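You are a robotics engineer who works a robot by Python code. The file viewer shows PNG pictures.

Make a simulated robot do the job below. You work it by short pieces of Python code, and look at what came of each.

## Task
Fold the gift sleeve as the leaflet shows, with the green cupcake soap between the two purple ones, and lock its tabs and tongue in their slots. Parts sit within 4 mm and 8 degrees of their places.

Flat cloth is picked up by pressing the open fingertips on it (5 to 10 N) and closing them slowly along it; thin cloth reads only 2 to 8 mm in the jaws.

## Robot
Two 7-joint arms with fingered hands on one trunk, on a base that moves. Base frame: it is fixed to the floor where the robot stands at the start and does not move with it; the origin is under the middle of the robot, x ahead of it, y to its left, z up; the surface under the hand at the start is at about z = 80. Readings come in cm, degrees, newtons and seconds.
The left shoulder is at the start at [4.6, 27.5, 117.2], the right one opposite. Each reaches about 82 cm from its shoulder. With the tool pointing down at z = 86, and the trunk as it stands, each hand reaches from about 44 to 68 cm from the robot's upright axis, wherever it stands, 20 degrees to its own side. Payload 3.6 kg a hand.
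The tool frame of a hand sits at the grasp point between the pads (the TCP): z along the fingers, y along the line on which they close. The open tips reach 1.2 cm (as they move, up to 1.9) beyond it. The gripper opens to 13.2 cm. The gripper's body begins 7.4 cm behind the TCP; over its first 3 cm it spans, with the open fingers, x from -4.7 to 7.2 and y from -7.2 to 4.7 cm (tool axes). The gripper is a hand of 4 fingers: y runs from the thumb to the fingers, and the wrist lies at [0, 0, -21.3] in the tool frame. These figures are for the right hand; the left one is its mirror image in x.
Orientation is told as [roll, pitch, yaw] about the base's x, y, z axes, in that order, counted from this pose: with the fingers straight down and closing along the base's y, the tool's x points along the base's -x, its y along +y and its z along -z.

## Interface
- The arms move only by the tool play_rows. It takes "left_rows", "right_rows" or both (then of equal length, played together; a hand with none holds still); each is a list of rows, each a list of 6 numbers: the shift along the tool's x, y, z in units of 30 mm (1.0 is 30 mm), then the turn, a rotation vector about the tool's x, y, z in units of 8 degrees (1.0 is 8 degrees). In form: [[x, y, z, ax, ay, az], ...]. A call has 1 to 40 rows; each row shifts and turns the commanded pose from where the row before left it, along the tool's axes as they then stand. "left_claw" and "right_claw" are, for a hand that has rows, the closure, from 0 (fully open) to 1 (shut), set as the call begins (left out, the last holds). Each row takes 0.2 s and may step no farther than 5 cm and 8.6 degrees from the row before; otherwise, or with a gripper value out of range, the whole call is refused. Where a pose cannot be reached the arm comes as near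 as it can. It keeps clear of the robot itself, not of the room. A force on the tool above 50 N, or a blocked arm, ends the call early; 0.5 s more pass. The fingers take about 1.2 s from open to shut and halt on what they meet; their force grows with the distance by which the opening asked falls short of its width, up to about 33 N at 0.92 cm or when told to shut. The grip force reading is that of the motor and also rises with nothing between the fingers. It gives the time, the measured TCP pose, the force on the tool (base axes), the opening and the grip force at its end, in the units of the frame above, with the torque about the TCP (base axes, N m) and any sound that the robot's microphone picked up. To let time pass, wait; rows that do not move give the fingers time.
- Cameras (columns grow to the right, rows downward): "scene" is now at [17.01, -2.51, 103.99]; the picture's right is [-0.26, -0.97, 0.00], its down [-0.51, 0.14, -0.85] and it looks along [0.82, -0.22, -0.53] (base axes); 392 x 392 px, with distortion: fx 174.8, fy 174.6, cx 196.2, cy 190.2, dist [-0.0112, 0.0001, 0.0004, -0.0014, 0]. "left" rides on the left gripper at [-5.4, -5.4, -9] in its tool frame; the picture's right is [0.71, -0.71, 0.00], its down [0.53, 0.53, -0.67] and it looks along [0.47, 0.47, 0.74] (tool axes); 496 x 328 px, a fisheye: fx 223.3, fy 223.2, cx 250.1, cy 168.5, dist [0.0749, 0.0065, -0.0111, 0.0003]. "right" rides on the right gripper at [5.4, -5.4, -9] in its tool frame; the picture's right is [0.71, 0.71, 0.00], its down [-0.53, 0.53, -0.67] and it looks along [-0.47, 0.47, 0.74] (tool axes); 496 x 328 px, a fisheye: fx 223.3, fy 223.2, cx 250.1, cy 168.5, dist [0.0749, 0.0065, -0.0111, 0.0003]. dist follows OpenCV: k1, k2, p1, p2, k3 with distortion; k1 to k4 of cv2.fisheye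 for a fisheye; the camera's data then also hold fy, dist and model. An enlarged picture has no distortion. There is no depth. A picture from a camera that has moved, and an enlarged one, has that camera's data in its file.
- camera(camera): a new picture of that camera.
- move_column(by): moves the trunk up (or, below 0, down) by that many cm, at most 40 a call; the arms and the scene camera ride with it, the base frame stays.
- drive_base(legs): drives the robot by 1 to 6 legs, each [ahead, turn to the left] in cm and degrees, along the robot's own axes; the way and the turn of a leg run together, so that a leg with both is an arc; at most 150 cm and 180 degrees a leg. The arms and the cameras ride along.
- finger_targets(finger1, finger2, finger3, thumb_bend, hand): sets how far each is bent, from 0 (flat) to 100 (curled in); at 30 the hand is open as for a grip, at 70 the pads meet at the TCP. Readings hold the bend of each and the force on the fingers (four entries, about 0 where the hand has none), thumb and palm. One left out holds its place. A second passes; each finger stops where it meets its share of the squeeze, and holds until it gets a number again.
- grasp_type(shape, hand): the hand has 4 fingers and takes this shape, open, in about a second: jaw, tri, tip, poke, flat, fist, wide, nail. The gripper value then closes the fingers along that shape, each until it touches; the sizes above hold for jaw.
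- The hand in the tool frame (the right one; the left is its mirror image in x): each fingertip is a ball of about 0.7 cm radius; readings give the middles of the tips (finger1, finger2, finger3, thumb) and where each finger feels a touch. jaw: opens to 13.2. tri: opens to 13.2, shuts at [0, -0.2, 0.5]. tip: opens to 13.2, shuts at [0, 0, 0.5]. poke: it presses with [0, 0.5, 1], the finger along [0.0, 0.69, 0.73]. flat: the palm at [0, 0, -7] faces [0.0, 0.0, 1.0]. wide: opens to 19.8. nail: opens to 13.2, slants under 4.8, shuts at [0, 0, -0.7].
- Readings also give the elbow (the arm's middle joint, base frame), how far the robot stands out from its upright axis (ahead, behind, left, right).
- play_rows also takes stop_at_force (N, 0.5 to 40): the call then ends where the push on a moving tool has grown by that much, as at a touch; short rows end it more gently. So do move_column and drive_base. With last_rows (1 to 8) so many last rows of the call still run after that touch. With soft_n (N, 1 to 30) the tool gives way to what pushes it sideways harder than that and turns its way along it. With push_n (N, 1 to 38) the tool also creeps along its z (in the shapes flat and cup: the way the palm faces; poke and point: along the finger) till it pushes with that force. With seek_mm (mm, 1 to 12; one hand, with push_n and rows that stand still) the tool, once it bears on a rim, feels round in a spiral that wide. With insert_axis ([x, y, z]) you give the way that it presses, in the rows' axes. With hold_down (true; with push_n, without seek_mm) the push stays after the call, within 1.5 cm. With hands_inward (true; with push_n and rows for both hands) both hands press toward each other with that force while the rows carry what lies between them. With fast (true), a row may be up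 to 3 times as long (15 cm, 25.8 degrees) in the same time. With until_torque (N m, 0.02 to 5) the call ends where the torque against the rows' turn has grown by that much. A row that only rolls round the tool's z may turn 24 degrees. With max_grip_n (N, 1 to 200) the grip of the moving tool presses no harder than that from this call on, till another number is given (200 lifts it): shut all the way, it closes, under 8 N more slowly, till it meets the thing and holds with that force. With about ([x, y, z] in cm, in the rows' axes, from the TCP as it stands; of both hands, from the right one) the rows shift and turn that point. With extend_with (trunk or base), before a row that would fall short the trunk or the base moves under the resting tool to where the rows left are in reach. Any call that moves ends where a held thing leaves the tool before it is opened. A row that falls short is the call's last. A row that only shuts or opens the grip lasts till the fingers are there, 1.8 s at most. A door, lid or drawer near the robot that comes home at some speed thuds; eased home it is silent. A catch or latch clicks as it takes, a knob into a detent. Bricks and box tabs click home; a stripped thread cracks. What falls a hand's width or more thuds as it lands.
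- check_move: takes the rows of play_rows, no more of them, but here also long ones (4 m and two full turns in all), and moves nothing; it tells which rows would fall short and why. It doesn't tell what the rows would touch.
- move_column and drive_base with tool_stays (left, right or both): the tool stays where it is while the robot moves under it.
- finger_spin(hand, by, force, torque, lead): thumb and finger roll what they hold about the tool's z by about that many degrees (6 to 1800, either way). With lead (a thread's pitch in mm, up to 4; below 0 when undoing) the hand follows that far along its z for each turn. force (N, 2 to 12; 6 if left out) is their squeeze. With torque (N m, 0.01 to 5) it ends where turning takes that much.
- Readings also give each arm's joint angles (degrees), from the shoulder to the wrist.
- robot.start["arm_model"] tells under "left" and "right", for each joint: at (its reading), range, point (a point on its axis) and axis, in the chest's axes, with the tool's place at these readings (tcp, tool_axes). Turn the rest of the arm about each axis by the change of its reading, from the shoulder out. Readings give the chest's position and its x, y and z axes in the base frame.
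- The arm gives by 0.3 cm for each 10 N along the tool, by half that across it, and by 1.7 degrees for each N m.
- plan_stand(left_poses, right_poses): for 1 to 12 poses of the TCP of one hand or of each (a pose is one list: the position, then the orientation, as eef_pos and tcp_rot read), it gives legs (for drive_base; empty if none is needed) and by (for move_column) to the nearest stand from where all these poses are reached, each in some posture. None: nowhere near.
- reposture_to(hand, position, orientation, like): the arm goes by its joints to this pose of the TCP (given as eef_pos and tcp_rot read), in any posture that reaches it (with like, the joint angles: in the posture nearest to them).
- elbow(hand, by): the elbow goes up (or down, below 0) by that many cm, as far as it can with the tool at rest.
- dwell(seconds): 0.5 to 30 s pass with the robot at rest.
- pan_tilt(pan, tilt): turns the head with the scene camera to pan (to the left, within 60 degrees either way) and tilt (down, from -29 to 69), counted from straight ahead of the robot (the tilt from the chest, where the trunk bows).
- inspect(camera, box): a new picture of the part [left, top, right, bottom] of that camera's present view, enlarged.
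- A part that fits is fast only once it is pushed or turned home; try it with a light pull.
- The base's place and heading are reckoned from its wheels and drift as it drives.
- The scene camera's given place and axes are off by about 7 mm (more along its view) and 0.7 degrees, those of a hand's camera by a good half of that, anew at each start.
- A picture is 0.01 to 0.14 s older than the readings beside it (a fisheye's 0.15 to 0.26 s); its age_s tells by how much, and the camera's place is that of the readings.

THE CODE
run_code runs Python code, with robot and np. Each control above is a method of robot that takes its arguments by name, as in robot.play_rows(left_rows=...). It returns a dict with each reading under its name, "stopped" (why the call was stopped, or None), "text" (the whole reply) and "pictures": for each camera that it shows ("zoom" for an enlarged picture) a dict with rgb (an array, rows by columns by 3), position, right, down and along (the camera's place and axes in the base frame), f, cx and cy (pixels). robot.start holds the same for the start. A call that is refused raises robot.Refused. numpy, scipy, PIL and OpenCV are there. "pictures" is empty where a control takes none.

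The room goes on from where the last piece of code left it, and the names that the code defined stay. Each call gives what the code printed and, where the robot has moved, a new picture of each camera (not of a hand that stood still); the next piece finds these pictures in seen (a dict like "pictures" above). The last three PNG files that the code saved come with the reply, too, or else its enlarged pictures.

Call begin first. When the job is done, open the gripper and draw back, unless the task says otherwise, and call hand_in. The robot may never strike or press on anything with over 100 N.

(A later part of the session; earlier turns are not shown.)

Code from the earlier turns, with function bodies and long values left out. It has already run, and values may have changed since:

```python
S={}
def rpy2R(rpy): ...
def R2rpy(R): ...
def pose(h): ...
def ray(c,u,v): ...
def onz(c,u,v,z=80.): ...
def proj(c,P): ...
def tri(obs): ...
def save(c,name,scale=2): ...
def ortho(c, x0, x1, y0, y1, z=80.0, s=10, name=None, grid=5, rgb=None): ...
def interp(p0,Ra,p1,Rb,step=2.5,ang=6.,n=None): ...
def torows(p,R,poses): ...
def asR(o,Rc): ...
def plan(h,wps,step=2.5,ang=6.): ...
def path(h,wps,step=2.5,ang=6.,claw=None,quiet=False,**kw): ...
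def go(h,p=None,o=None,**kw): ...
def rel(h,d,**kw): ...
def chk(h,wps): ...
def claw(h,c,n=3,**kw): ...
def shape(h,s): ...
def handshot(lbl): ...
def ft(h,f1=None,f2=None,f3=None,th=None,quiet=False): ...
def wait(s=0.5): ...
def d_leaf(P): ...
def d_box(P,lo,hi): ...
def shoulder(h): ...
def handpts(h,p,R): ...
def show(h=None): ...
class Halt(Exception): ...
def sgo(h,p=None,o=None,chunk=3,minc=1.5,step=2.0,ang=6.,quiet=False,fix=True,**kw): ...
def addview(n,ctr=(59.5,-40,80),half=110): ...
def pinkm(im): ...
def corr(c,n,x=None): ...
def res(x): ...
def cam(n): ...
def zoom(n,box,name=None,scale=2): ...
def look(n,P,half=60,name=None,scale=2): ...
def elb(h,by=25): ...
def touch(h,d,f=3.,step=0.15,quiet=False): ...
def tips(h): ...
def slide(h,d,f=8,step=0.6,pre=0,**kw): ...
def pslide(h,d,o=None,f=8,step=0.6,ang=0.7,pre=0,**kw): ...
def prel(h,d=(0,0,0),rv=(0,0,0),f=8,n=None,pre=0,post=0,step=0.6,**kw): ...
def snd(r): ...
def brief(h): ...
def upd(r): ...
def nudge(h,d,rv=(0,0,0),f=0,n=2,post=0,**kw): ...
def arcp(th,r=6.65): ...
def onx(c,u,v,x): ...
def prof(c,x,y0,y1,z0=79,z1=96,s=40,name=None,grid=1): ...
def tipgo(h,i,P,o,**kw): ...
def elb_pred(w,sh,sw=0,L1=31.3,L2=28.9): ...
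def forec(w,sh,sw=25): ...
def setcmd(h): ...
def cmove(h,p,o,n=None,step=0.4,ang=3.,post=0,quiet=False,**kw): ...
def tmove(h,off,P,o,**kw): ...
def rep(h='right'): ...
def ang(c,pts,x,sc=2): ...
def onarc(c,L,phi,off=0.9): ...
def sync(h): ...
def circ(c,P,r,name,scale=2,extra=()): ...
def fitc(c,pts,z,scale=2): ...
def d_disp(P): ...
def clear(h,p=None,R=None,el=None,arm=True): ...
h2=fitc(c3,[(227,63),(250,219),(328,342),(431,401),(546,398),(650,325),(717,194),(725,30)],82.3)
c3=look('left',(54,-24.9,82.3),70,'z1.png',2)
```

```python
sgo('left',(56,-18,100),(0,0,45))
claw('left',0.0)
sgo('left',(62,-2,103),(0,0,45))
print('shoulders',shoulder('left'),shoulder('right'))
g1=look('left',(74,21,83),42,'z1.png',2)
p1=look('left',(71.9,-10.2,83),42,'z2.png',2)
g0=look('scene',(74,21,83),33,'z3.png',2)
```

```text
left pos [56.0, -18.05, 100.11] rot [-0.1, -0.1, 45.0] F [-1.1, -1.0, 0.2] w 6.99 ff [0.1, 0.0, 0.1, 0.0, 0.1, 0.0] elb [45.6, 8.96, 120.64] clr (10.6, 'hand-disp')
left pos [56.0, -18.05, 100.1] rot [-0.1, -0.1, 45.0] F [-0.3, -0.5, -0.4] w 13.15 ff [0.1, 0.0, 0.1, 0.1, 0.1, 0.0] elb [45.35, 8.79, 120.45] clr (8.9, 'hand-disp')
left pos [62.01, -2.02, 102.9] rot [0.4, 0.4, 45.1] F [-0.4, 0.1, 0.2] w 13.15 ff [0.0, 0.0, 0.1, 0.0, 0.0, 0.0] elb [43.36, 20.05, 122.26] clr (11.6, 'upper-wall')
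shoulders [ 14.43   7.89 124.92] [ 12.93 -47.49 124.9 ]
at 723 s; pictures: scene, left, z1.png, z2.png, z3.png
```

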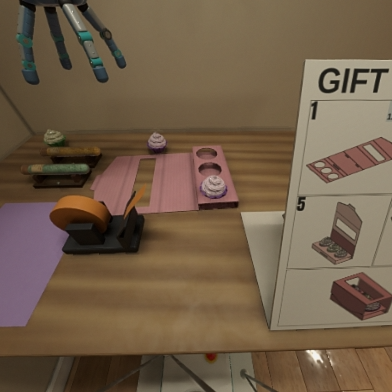

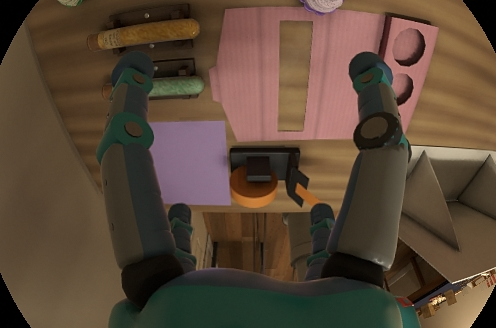

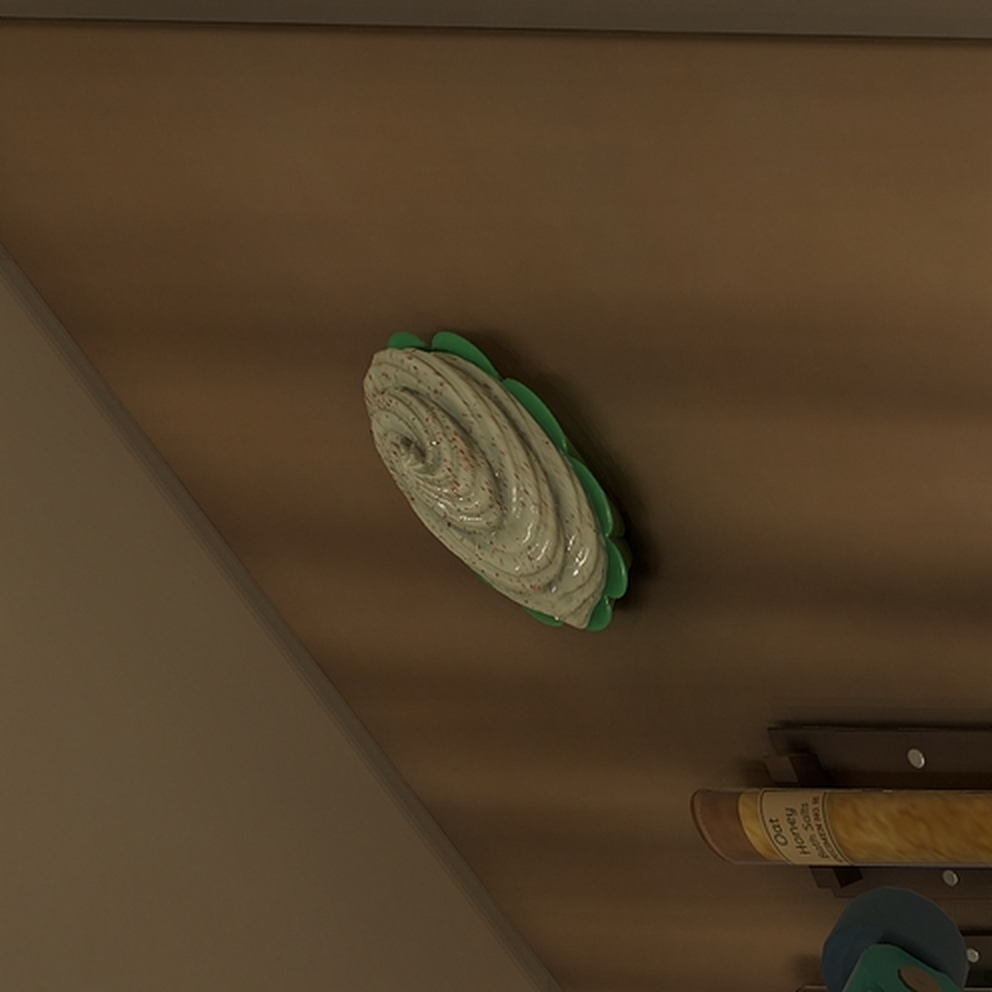

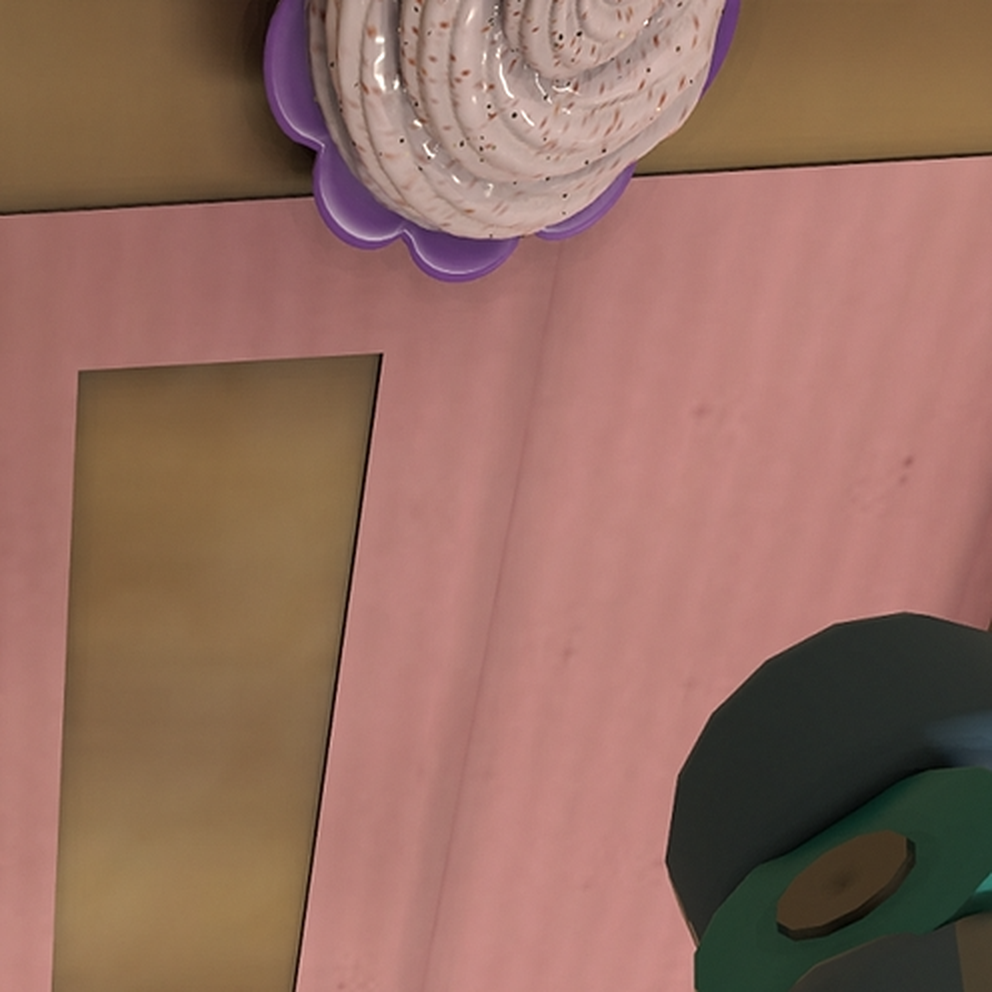

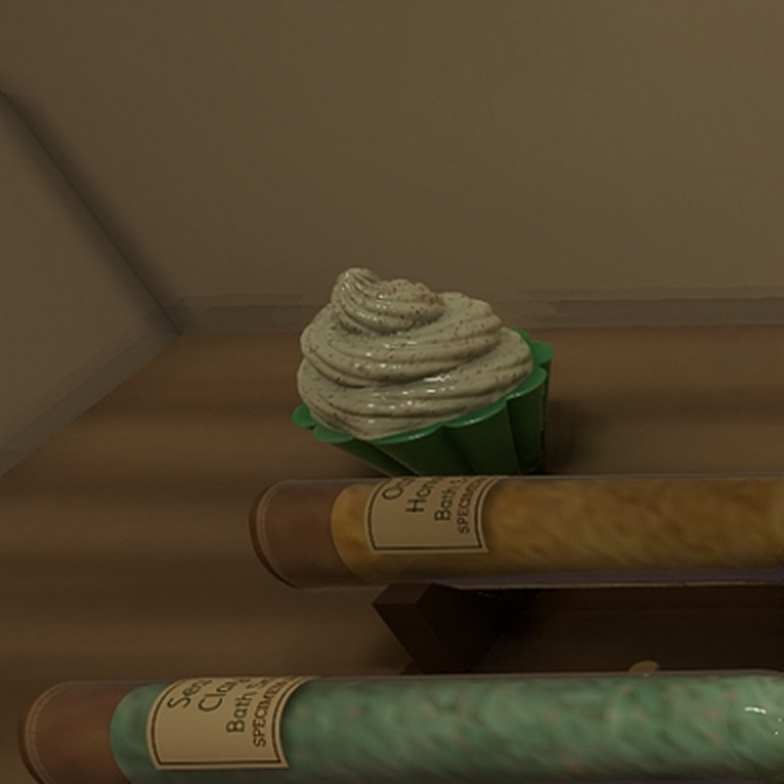

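```python
gc=fitc(g1,[(402,333),(450,335),(535,395),(595,480),(625,570),(600,629),(545,623)],82.6)
pf=fitc(p1,[(264,70),(335,232),(455,281),(600,218),(735,35)],82.6)
print(tri([(g1,408/2,447/2),(g0,352/2,272/2)]))
P=[[gc[0],gc[1],82.8,0,0,45],[gc[0],gc[1],94,0,0,45],[pf[0],pf[1],82.8,0,0,45],[pf[0],pf[1],92,0,0,45],[65.9,-24.3,83.5,0,0,45],[65.9,-24.3,92,0,0,45]]
print(robot.plan_stand(left_poses=P)['text'])
print(robot.plan_stand(left_poses=P[2:])['text'])
print(robot.plan_stand(left_poses=P[:2])['text'])
print(robot.plan_stand(left_poses=P[4:])['text'])
```

```text
centre [75.47 21.92] r 3.03 res [ 0.01 -0.01  0.01 -0.01  0.01  0.   -0.01]
centre [ 71.22 -10.4 ] r 3.03 res [-0.01  0.    0.02 -0.03  0.01]
(array([75.8 , 21.75, 85.52]), [0.01, 0.01])
legs: [[7.5, 0.0], [0.0, -15.0]]
by: -10.0
legs: [[0.0, -45.0], [10.61, 0.0], [0.0, 30.0]]
by: 0.0
legs: [[0.0, 45.0], [10.61, 0.0], [0.0, -60.0]]
by: -10.0
legs: [[0.0, -45.0], [10.61, 0.0], [0.0, 30.0]]
by: 0.0
at 723 s; pictures: scene
```

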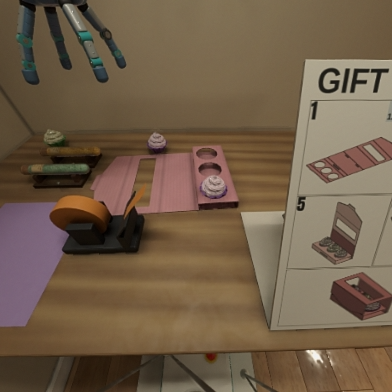

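```python
sgo('left',(45,0,108),(0,0,30))
sgo('left',(30,4,106),(0,0,0))
cb=cam('left'); save(cb,'z1.png',2)
r=upd(robot.pan_tilt(pan=0,tilt=69)); cs2=cam('scene'); save(cs2,'z2.png',2)
print(S['stands out'])
```

```text
left pos [45.08, -0.06, 108.07] rot [0.0, -0.1, 29.9] F [-0.5, 0.4, -0.2] w 13.15 ff [0.0, 0.0, 0.1, 0.1, 0.1, 0.0] elb [38.62, 27.85, 125.2] clr (3.8, 'upper-wall')
left pos [37.61, 2.1, 106.91] rot [0.1, 0.1, 15.0] F [-0.6, -0.3, 0.3] w 13.15 ff [0.0, 0.1, 0.0, 0.0, 0.1, 0.0] elb [35.8, 30.62, 125.42] clr (1.1, 'upper-wall')
Traceback (most recent call last):
  File "code109", line 2, in <module>
    sgo('left',(30,4,106),(0,0,0))
    ~~~^^^^^^^^^^^^^^^^^^^^^^^^^^^
  File "code16", line 56, in sgo
    if c[0]<minc and c[0]<last-0.05: show(h); raise Halt('near %s'%(c,))
                                              ^^^^^^^^^^^^^^^^^^^^^^^^^^
Halt: near (1.1, 'upper-wall')
at 729 s; pictures: scene, left
```

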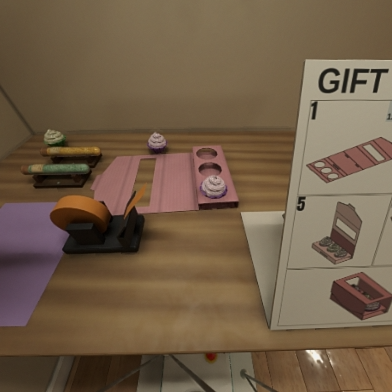

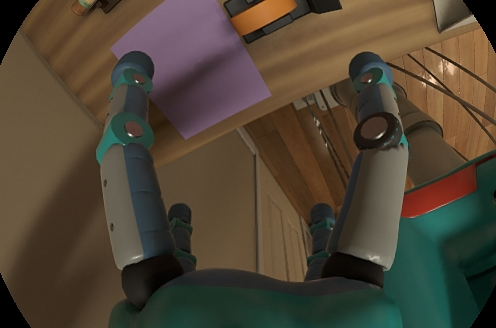

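```python
sgo('left',(40,-8,105),(0,0,35),minc=0.9)
cb=cam('left'); save(cb,'z1.png',2)
r=upd(robot.pan_tilt(pan=0,tilt=69)); cs2=cam('scene'); save(cs2,'z2.png',2)
print(S['stands out'])
```

```text
left pos [39.94, -7.99, 105.14] rot [0.3, 0.2, 35.0] F [-0.1, 0.1, -0.4] w 13.15 ff [0.0, 0.0, 0.1, 0.0, 0.1, 0.1] elb [42.9, 20.32, 123.21] clr (11.4, 'upper-wall')
[55.4, 26.0, 47.4, 50.7]
at 734 s; pictures: scene, left, z1.png, z2.png
```

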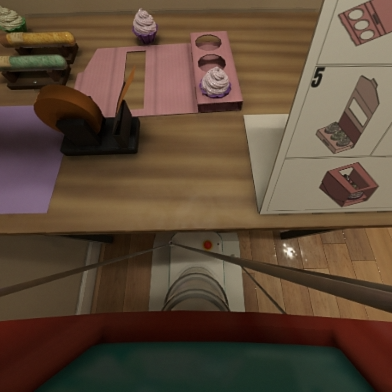

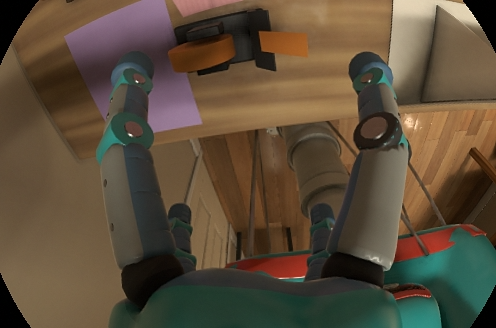

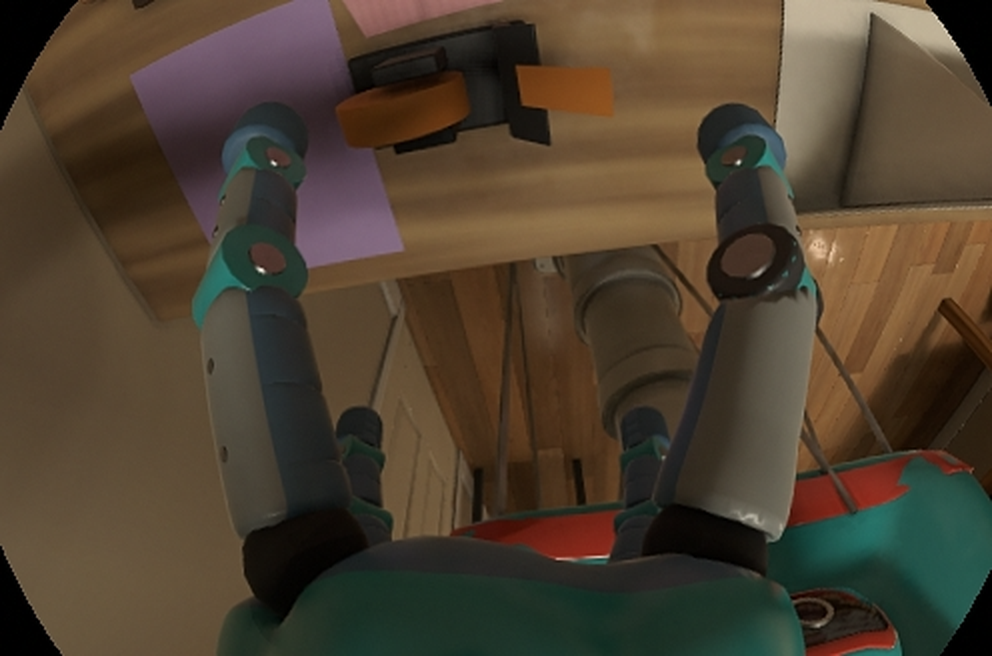

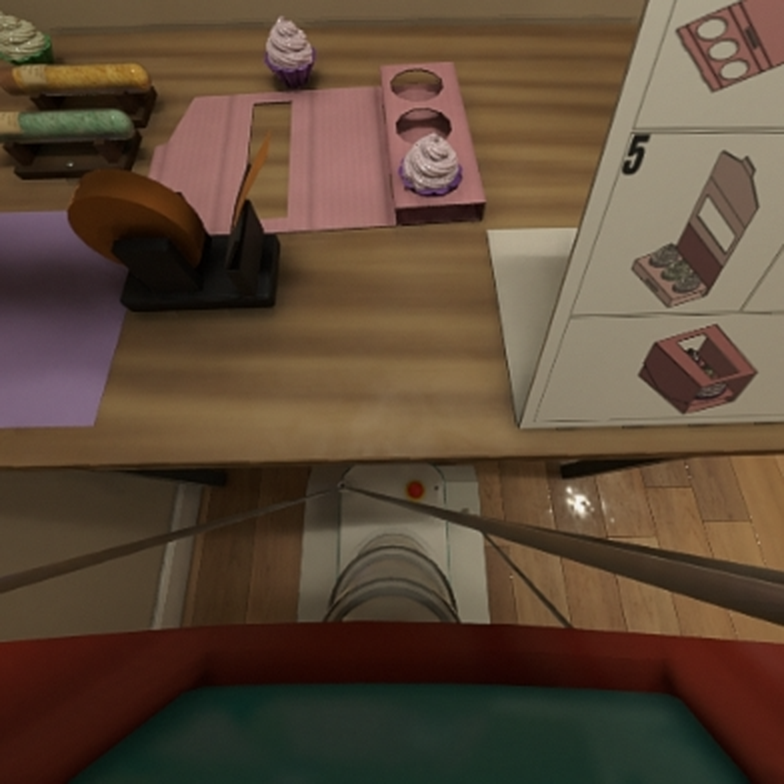

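```python
def plane_from(c,pts,scale=2):
    ds=[ray(c,u/scale,v/scale)[1] for u,v in pts]; o=ray(c,0,0)[0]
    n=np.linalg.svd(np.array(ds))[2][-1]; return n,n@o
def line_at(pl1,pl2,z):
    A=np.array([pl1[0],pl2[0],[0,0,1]]); return np.linalg.solve(A,[pl1[1],pl2[1],z])
A1=plane_from(cs2,[(0,582),(150,541),(345,486)]); A2=plane_from(cb,[(514,262),(506,400),(500,520)])
B1=plane_from(cs2,[(350,487),(600,546),(784,590)]); B2=plane_from(cb,[(655,245),(710,310),(825,465),(855,510)])
for nm,a,b in (('A',A1,A2),('B',B1,B2)):
    print(nm,[line_at(a,b,z).round(1) for z in (30,60,70,77,80,100,110)])
print('table edge',onz(cb,300/2,293/2,80),onz(cb,600/2,249/2,80),onz(cs2,392/2,459/2,80))
print(S['chest position'])
```

```text
A [array([27.9, -9. , 30. ]), array([24.4, -7. , 60. ]), array([23.2, -6.4, 70. ]), array([22.4, -5.9, 77. ]), array([22. , -5.7, 80. ]), array([ 19.6,  -4.4, 100. ]), array([ 18.5,  -3.8, 110. ])]
B [array([28.5, -9.6, 30. ]), array([ 25.4, -16.8,  60. ]), array([ 24.3, -19.2,  70. ]), array([ 23.6, -20.9,  77. ]), array([ 23.3, -21.7,  80. ]), array([ 21.2, -26.5, 100. ]), array([ 20.2, -28.9, 110. ])]
table edge [26.89 15.06 80.  ] [ 26.46 -14.5   80.  ] [ 26.42 -20.11  80.  ]
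[9.85, -19.68, 122.75]
at 734 s; pictures: none, as the robot has not moved
```

```python
upd(robot.pan_tilt(pan=0,tilt=45))
sgo('left',(50,-8,106),(0,0,0))
sgo('left',(58,-8,106),(0,0,-45))
def drv(legs,**kw):
    r=upd(robot.drive_base(legs=legs,**kw)); snd(r); print('base',S['robot x, y, heading'],r['stopped'],'clr',clear('left'),clear('right'),'elb',S['left_elbow'],S['right_elbow']); 
    if r['stopped']: raise Halt(r['stopped'])
drv([[-2.8,0]],tool_stays='left')
for i in range(3):
    drv([[0,-10]],tool_stays='left')
    if min(clear('left')[0],clear('right')[0])<4: break
upd(robot.pan_tilt(pan=32,tilt=45))
show('left'); show('right'); print(shoulder('left'))
```

```text
left pos [49.94, -8.04, 106.1] rot [0.1, 0.0, 0.3] F [0.8, -0.6, 0.0] w 13.15 ff [0.0, 0.1, 0.0, 0.0, 0.0, 0.0] elb [43.56, 19.96, 123.87] clr (11.7, 'upper-wall')
left pos [57.94, -8.05, 106.11] rot [-0.3, -0.1, -45.2] F [0.2, 0.3, -0.2] w 13.15 ff [0.0, 0.0, 0.0, 0.1, 0.0, 0.0] elb [44.41, 17.2, 124.01] clr (14.5, 'upper-wall')
base [6.83, -19.32, -1.2] None clr (14.9, 'hand-disp') (9.6, 'hand-leaf') elb [41.96, 16.2, 124.16] [29.55, -63.26, 144.41]
base [6.69, -18.85, -11.4] None clr (13.5, 'upper-wall') (9.6, 'hand-leaf') elb [45.88, 18.2, 124.22] [20.98, -65.94, 144.43]
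base [7.08, -17.58, -21.8] None clr (11.9, 'upper-wall') (9.4, 'hand-leaf') elb [49.57, 19.75, 124.71] [11.93, -67.27, 143.72]
base [7.39, -16.81, -32.1] None clr (11.1, 'upper-wall') (11.0, 'hand-leaf') elb [52.31, 20.56, 126.84] [3.3, -66.79, 143.29]
left pos [57.37, -7.73, 105.85] rot [-0.6, 0.2, -45.5] F [0.4, -0.2, -0.4] w 13.15 ff [0.0, 0.0, 0.1, 0.1, 0.0, 0.1] elb [52.02, 20.73, 126.71] clr (11.0, 'upper-wall')
right pos [31.79, -66.9, 117.88] rot [0.1, 0.2, -30.5] F [0.3, 0.2, 0.3] w 13.21 ff [0.0, 0.0, 0.0, 0.0, 0.0, 0.1] elb [3.26, -67.0, 143.32] clr (11.0, 'hand-leaf')
[ 25.39   4.79 124.84]
at 752 s; pictures: scene, right, left
```

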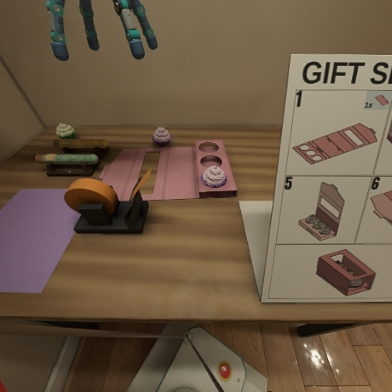

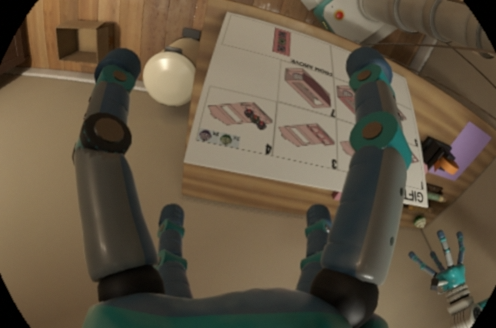

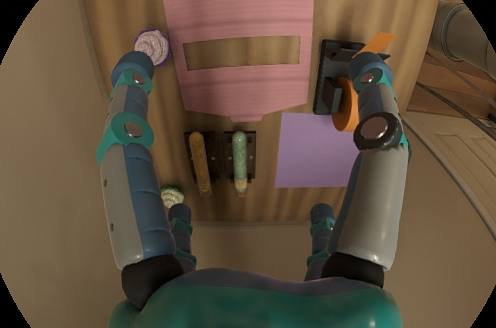

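```python
c=cam('left'); ortho(c,40,84,-30,34,80.1,14,'z1.png',5)
chk('left',[((70,10,100),(0,0,-45)),((75.6,21.85,96),(0,0,-45)),((75.6,21.85,82.7),(0,0,-45)),((75.6,21.85,96),(0,0,-45)),((70,0,96),(0,0,-45)),((59,-24.6,94),(0,0,-45)),((59,-24.6,83.5),(0,0,-45))])
chk('left',[((71.2,-10.4,96),(0,0,-45)),((71.2,-10.4,82.7),(0,0,-45)),((71.2,-10.4,94),(0,0,-45)),((66,-24.3,94),(0,0,-45)),((66,-24.3,83.5),(0,0,-45))]);
```

```text
24 every row is in reach
left fingertips at the last pose, as now bent (base frame): [[64.1, -29.8, 83.0], [64.1, -19.5, 83.0], [53.9, -19.6, 83.0], [53.8, -29.9, 83.0]]
13 every row is in reach
left fingertips at the last pose, as now bent (base frame): [[71.2, -29.6, 83.0], [71.1, -19.2, 83.0], [60.9, -19.3, 83.0], [60.8, -29.6, 83.0]]
at 752 s; pictures: scene, z1.png
```

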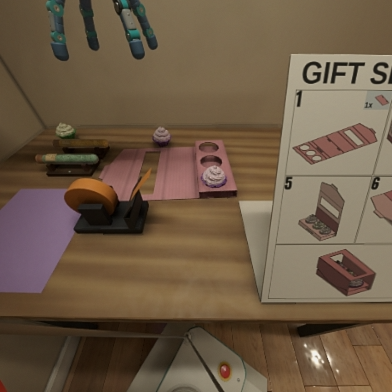

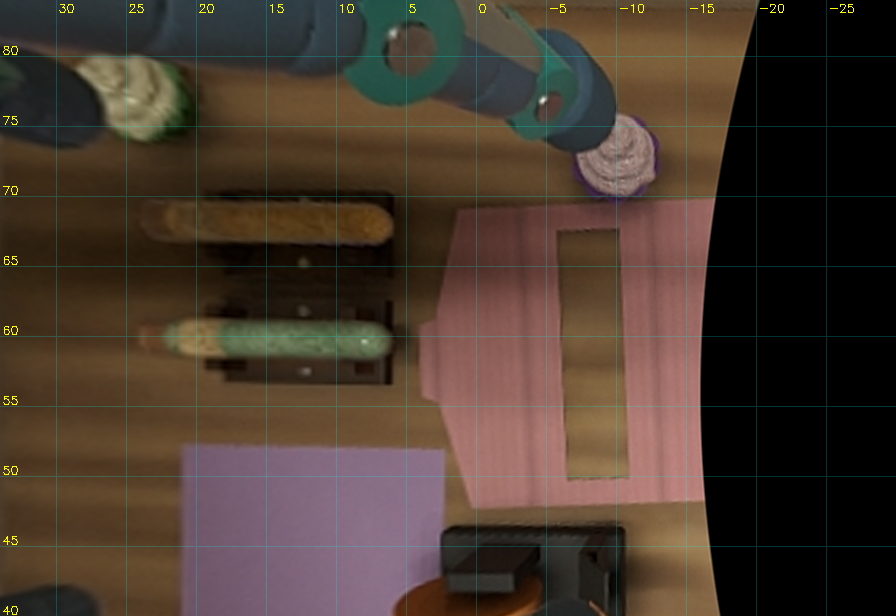

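```python
claw('left',0.38)
sgo('left',(70,10,101),(0,0,-45))
ca=cam('left')
sgo('left',(75.3,21.5,97),(0,0,-45))
cb=cam('left')
c1=look('left',(75.6,21.85,82.7),55,'z1.png',2)
circ(c1,(75.6,21.85,82.6),3.0,'z1.png',extra=[((75.6,21.85,85.6),0.2,(255,255,0))])
save(cb,'z2.png',2); save(ca,'z3.png',2)
```

```text
left pos [57.38, -7.77, 105.85] rot [-0.6, 0.2, -45.5] F [0.1, 0.5, -1.2] w 8.27 ff [0.0, 0.1, 0.0, 0.1, 0.0, 0.0] elb [52.02, 20.73, 126.71] clr (11.0, 'upper-wall')
left pos [70.12, 9.89, 101.16] rot [0.5, 0.0, -45.0] F [-0.1, 0.4, -0.5] w 8.27 ff [0.0, 0.0, 0.1, 0.1, 0.0, 0.0] elb [46.97, 27.03, 128.0] clr (4.7, 'upper-wall')
left pos [75.23, 21.69, 96.88] rot [0.1, 0.3, -45.0] F [-0.4, -0.4, 0.4] w 8.27 ff [0.1, 0.1, 0.1, 0.1, 0.0, 0.1] elb [47.47, 27.25, 125.38] clr (4.1, 'hand-wall')
at 762 s; pictures: scene, left, z1.png, z2.png, z3.png
```

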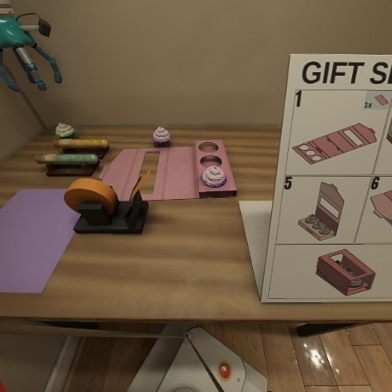

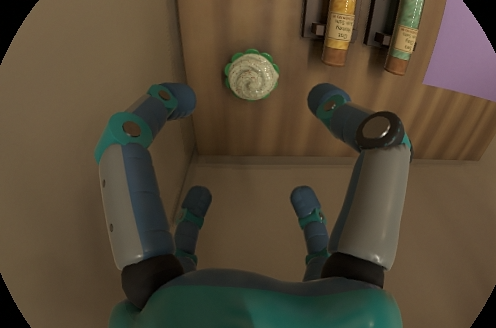

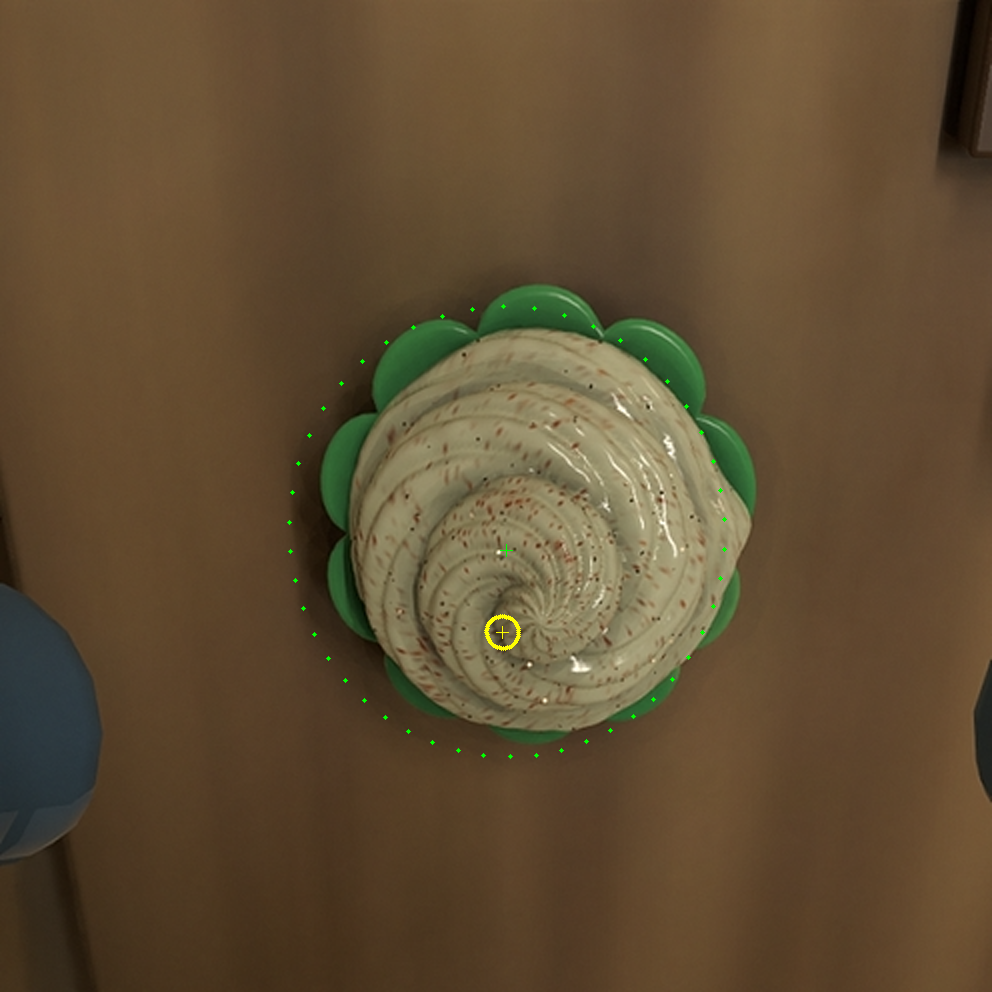

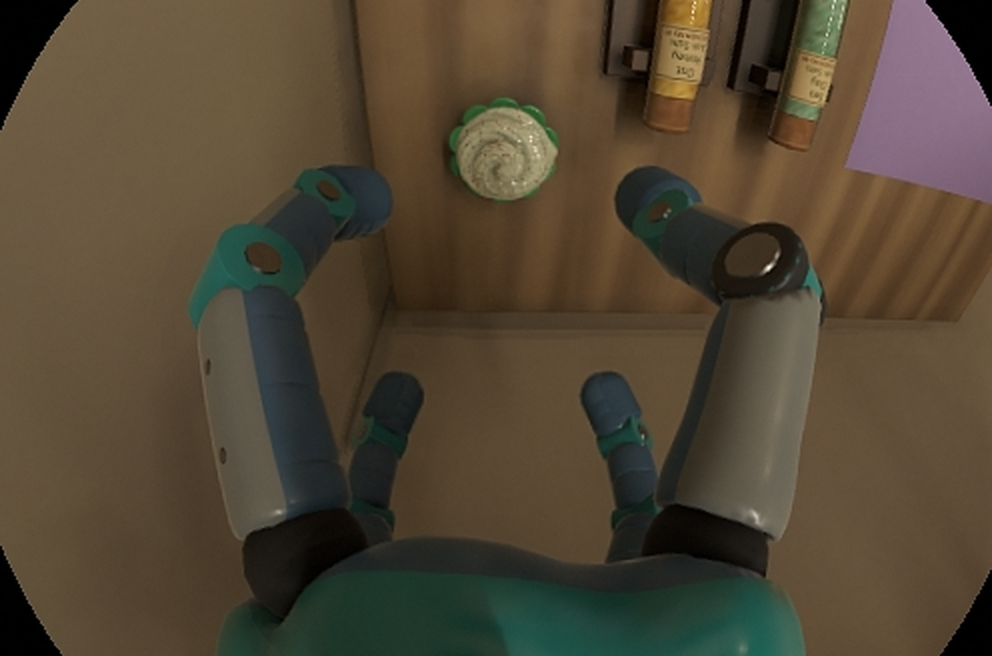

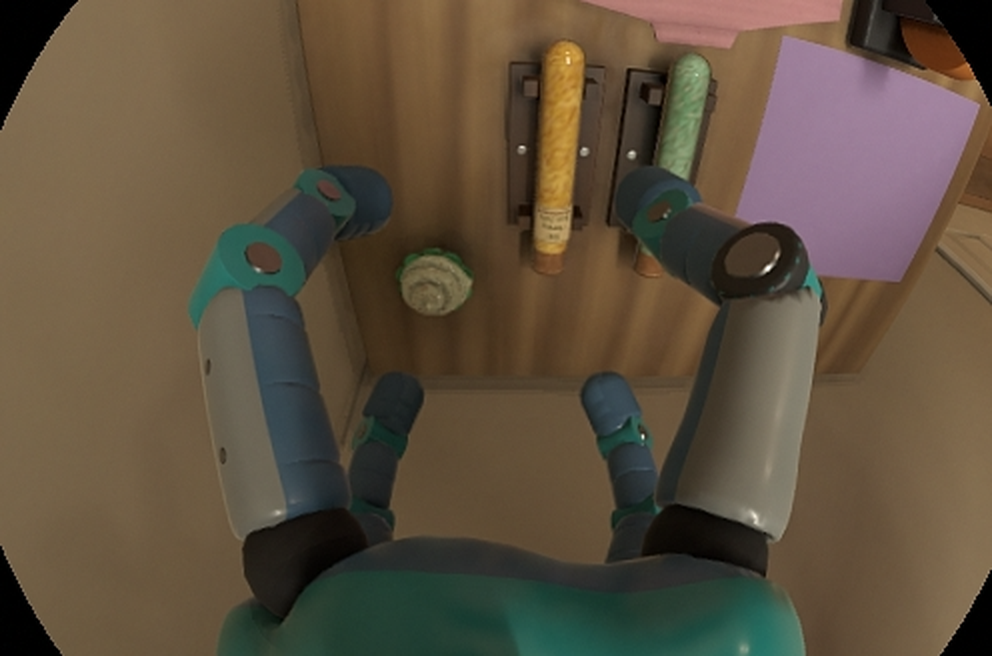

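```python
gc=fitc(c1,[(541,285),(672,333),(752,470),(734,615),(655,707),(533,743),(405,697),(330,595),(322,470),(402,334)],82.6)
print('cork',tri([(cb,667/2,131/2),(ca,548/2,274/2)]),'rack corner',tri([(cb,604/2,74/2),(ca,509/2,224/2)]))
print('cork2',tri([(cb,789/2,149/2),(ca,648/2,276/2)]))
print('table far edge',onz(cb,378/2,160/2,80),onz(cb,395/2,309/2,80))
sgo('left',(gc[0],gc[1],89),(0,0,-45),minc=0.8,step=1.5)
c2=look('left',(gc[0],gc[1],82.7),70,'z1.png',2)
circ(c2,(gc[0],gc[1],82.6),3.0,'z1.png')
```

```text
centre [75.18 21.63] r 3.01 res [ 0.    0.   -0.01  0.    0.    0.   -0.01  0.01 -0.01 -0.  ]
cork (array([66.89, 19.63, 84.31]), [0.02, 0.02]) rack corner (array([69.66, 17.52, 80.78]), [0.03, 0.03])
cork2 (array([59.46, 19.87, 84.05]), [0.04, 0.04])
table far edge [82.94 22.68 80.  ] [83.54 34.37 80.  ]
left pos [75.23, 21.62, 89.18] rot [0.1, -0.5, -45.0] F [0.0, -0.9, 0.7] w 8.27 ff [0.1, 0.0, 0.0, 0.0, 0.1, 0.0] elb [48.27, 26.01, 121.51] clr (2.1, 'hand-rack')
at 764 s; pictures: scene, left, z1.png
```

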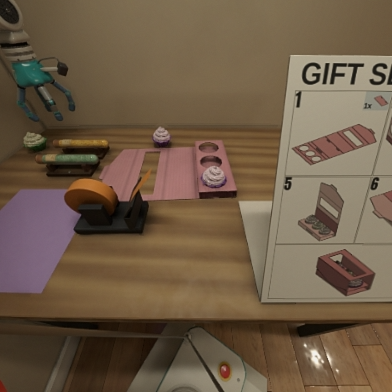

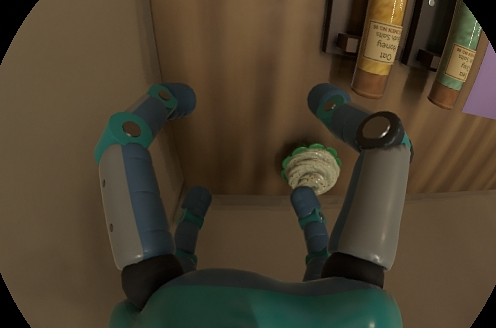

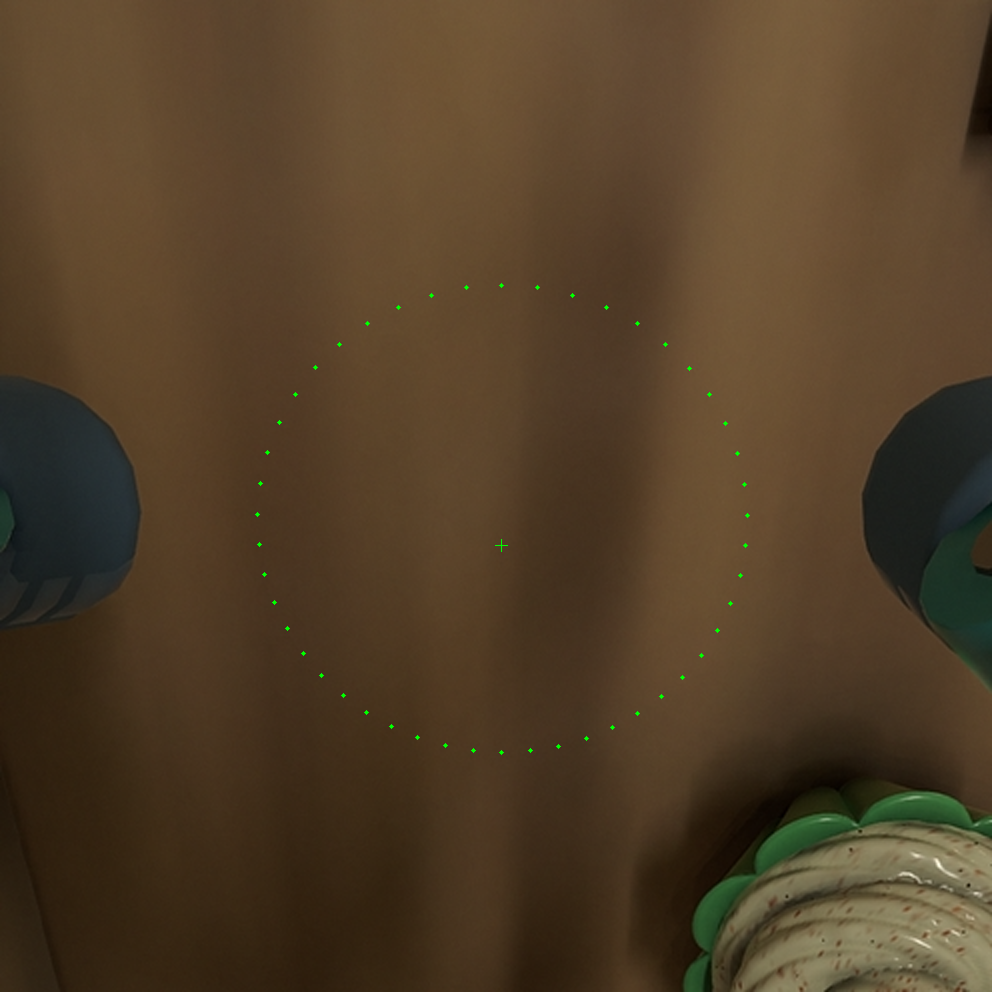

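```python
cA=cam('left')
sgo('left',(74.5,22,95),(0,0,-45),minc=0.8,step=1.5)
c1=look('left',(70.5,28,82.7),50,'z1.png',2)
wait(2)
c2=look('left',(70.5,28,82.7),50,'z2.png',2)
print([k for k in S if 'leant' in k or 'heard' in k], S.get('heard'))
r=robot.dwell(seconds=0.5); print({k:v for k,v in r.items() if k not in S or k in('heard','stopped','stops so far')})
look('scene',(70.5,28,83),33,'z3.png',2);
```

```text
left pos [74.39, 22.01, 94.8] rot [0.3, 0.3, -45.0] F [0.3, 0.0, -0.3] w 8.27 ff [0.0, 0.0, 0.1, 0.0, 0.0, 0.0] elb [47.45, 27.48, 125.33] clr (4.2, 'upper-wall')
['the left forearm leant on something, up to 25 N', 'the left forearm leant on something, up to 5 N', 'the left forearm leant on something, up to 6 N', 'the left forearm leant on something, up to 4 N', 'heard'] click, click
{'stopped': None, 'text': 'time: 769.5\nleft_eef_pos: [74.4, 22.01, 94.81]\nleft_tcp_rot: [0.3, 0.3, -45.0]\nleft_contact_force: [0.1, -0.6, 0.3]\nleft_mean force: [-0.2, -0.23, -0.3]\nleft_torque: [-0.01, 0.04, -0.01]\nleft_grip_width: 8.27\nleft_grip_force: 0.1\nleft_shape: jaw\nleft_bend: [45.0, 45.0, 45.0, 45.0]\nleft_finger forces: [0.0, 0.0, 0.0, 0.0, 0.1, 0.0]\nleft_fingertips: [[-4.69, 0.09, 0.52], [-0.01, 4.67, 0.61], [4.71, 0.0, 0.43], [-0.06, -4.8, 0.5]]\nleft_joint angles: [37.3, 92.8, -57.8, 70.3, -76.8, 70.9, -117.4]\nleft_elbow: [47.45, 27.48, 125.33]\nright_eef_pos: [31.75, -66.92, 117.87]\nright_tcp_rot: [0.2, 0.2, -30.5]\nright_contact_force: [0.2, 0.0, 0.5]\nright_mean force: [-0.22, 0.07, 0.13]\nright_torque: [0.0, 0.0, 0.0]\nright_grip_width: 13.21\nright_grip_force: 0.1\nright_shape: jaw\nright_bend: [30.0, 30.0, 30.0, 30.0]\nright_finger forces: [0.0, 0.0, 0.0, 0.1, 0.0, 0.0]\nright_fingertips: [[7.31, 0.03, 0.5], [0.02, 7.23, 0.42], [-7.31, -0.05, 0.49], [-0.02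, -7.28, 0.5]]\nright_joint angles: [124.9, 66.6, -117.5, 92.8, 125.5, -78.6, -54.8]\nright_elbow: [3.2, -66.94, 143.26]\ntrunk travel left (down, up): [-50.4, 17.1]\nrobot x, y, heading: [7.39, -16.81, -32.1]\nstands out: [55.5, 25.4, 75.1, 52.8]\nchest position: [7.55, -16.88, 122.77]\nchest axes: [[0.8495, -0.5274, -0.01], [0.5275, 0.8496, 0.0], [0.0085, -0.0052, 0.9999]]\nhead pan, tilt: [32.0, 45.0]\nstops so far: 1', 'stops so far': 1, 'pictures': {}}
at 770 s; pictures: scene, left, z1.png, z2.png, z3.png
```

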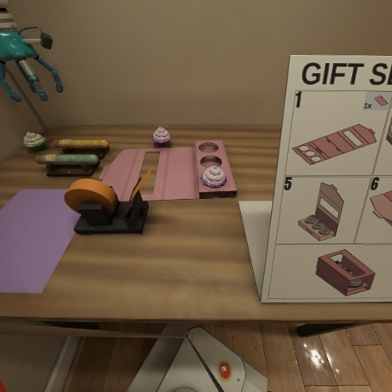

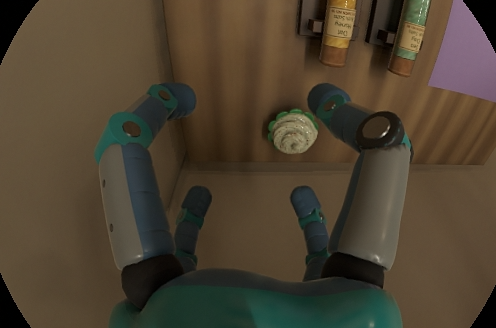

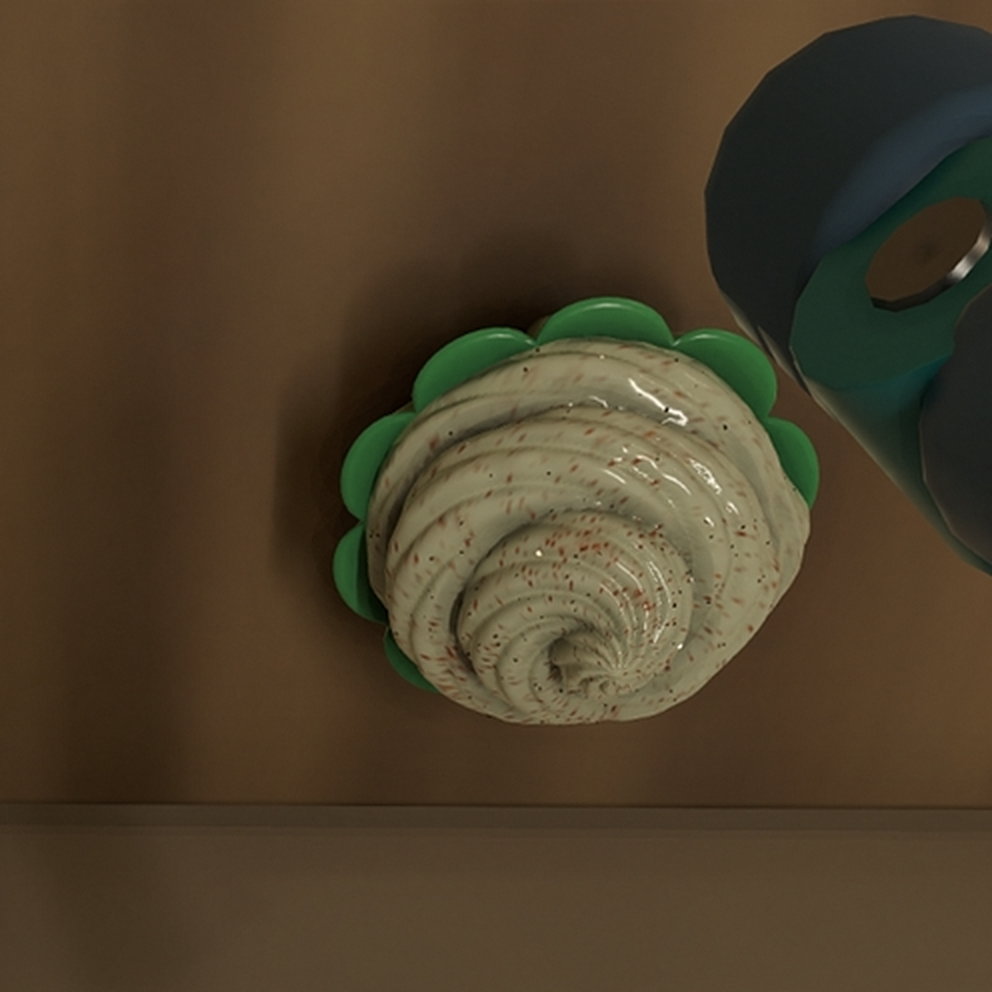

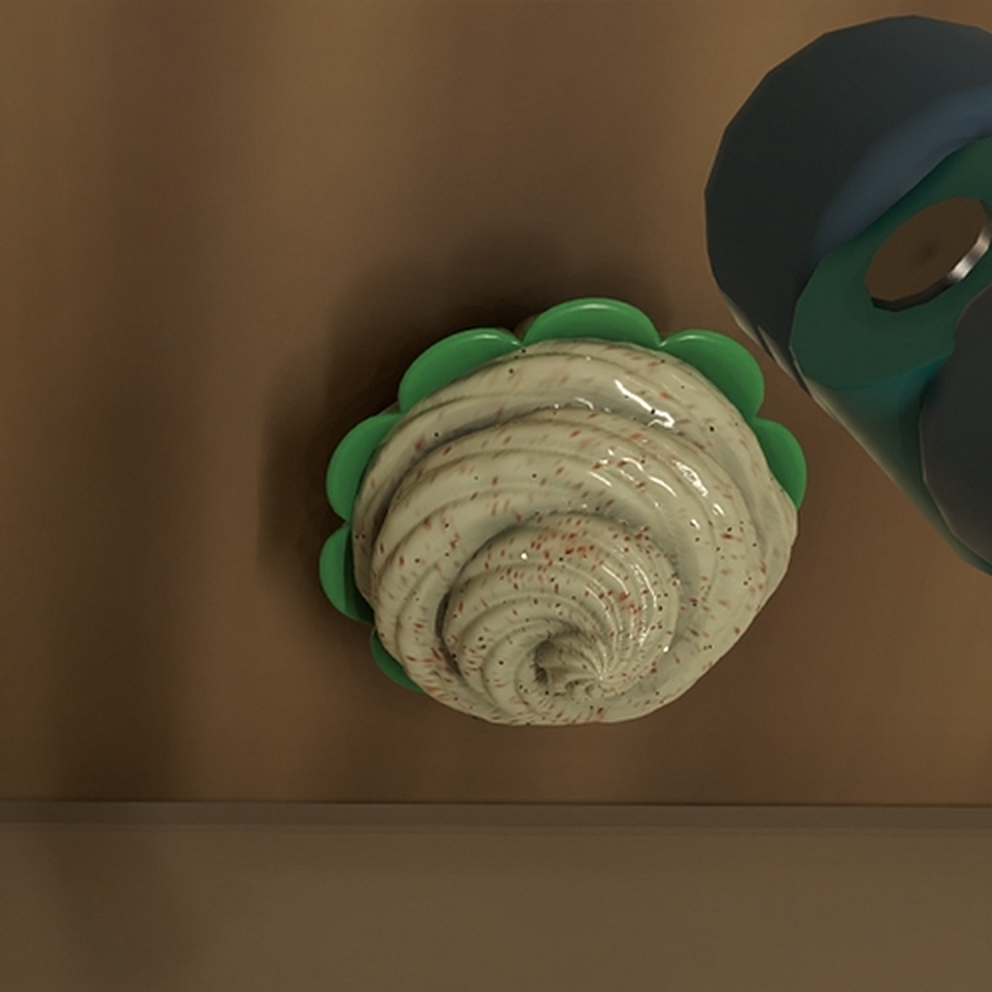

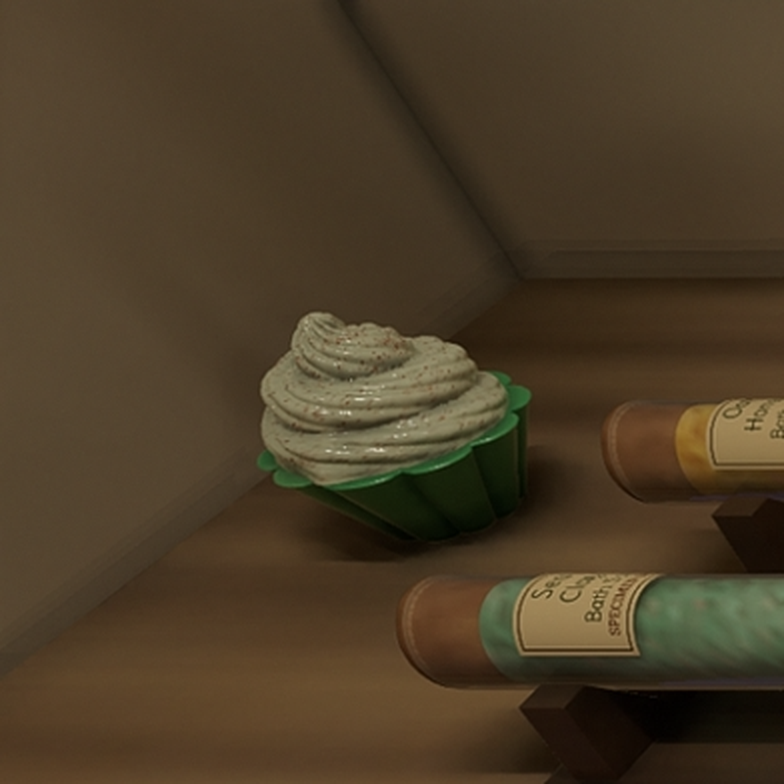

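```python
gc=fitc(c2,[(590,298),(735,338),(805,462),(440,343),(335,455),(319,570),(380,665)],82.6)
elb('left',8)
chk('left',[((gc[0],gc[1],94),(0,0,-45)),((gc[0],gc[1],82.7),(0,0,-45))]);
```

```text
centre [69.44 28.04] r 2.98 res [ 0.    0.03 -0.02 -0.03 -0.    0.03 -0.01]
left pos [74.4, 22.03, 94.8] rot [0.3, 0.3, -45.0] F [0.5, 0.1, -0.7] w 8.27 ff [0.0, 0.1, 0.1, 0.0, 0.0, 0.0] elb [49.9, 22.62, 131.84] clr (5.0, 'hand-wall')
[93.0, 90.0, -138.1, 69.8, -48.8, 53.5, -127.4]
4 every row is in reach
left fingertips at the last pose, as now bent (base frame): [[72.8, 24.5, 82.3], [72.8, 31.2, 82.1], [66.1, 31.2, 82.3], [66.1, 24.5, 82.3]]
at 772 s; pictures: scene
```

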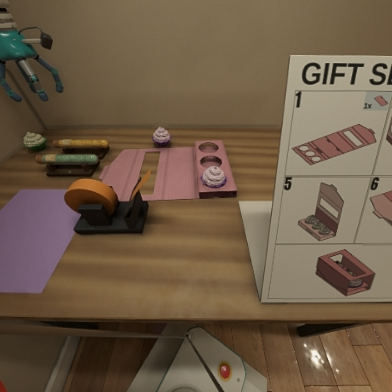

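```python
def clear(h,p=None,R=None,el=None,arm=True):
    if p is None: p,R=pose(h)
    if el is None: el=np.array(S[h+'_elbow'])
    w=p+R@[0,0,-21.3]; sh=shoulder(h)
    parts={'hand':handpts(h,p,R)}
    if arm: parts.update({'fore':[(w+(el-w)*t,4.6+1.0*t) for t in np.linspace(0,1,12)],'upper':[(el+(sh-el)*t,5.8) for t in np.linspace(0,1,10)]})
    out={}
    for k,v in parts.items():
        P=np.array([a for a,b in v]); r=np.array([b for a,b in v])
        out[k+'-leaf']=(d_leaf(P)-r).min(); out[k+'-wall']=min((84-P[:,0]-r).min(),(37.5-P[:,1]-r).min())
        out[k+'-disp']=(d_disp(P)-r).min(); out[k+'-rack']=(d_box(P,[56.3,5.7,80],[70,20,85.6])-r).min()
    k=min(out,key=out.get); return round(float(out[k]),1),k
sgo('left',(gc[0],gc[1],92),(0,0,-45),step=1.5,stop_at_force=6)
sgo('left',(gc[0],gc[1],88.5),(0,0,-45),step=1.5)
wait(0.5)
c2=look('left',(gc[0],gc[1],82.7),70,'z1.png',2)
circ(c2,(gc[0],gc[1],82.6),3.0,'z1.png')
upd(robot.pan_tilt(pan=58,tilt=30));
```

```text
left pos [69.4, 28.19, 91.92] rot [-0.2, -0.1, -45.0] F [0.2, 0.7, -1.0] w 8.27 ff [0.0, 0.0, 0.0, 0.0, 0.0, 0.0] elb [46.15, 27.46, 130.23] clr (4.2, 'upper-wall')
left pos [69.44, 28.04, 88.61] rot [0.1, -0.5, -45.0] F [-0.6, 0.7, 0.2] w 8.27 ff [0.1, 0.1, 0.0, 0.0, 0.0, 0.0] elb [47.39, 26.87, 128.91] clr (4.4, 'hand-rack')
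at 781 s; pictures: scene, left, z1.png
```

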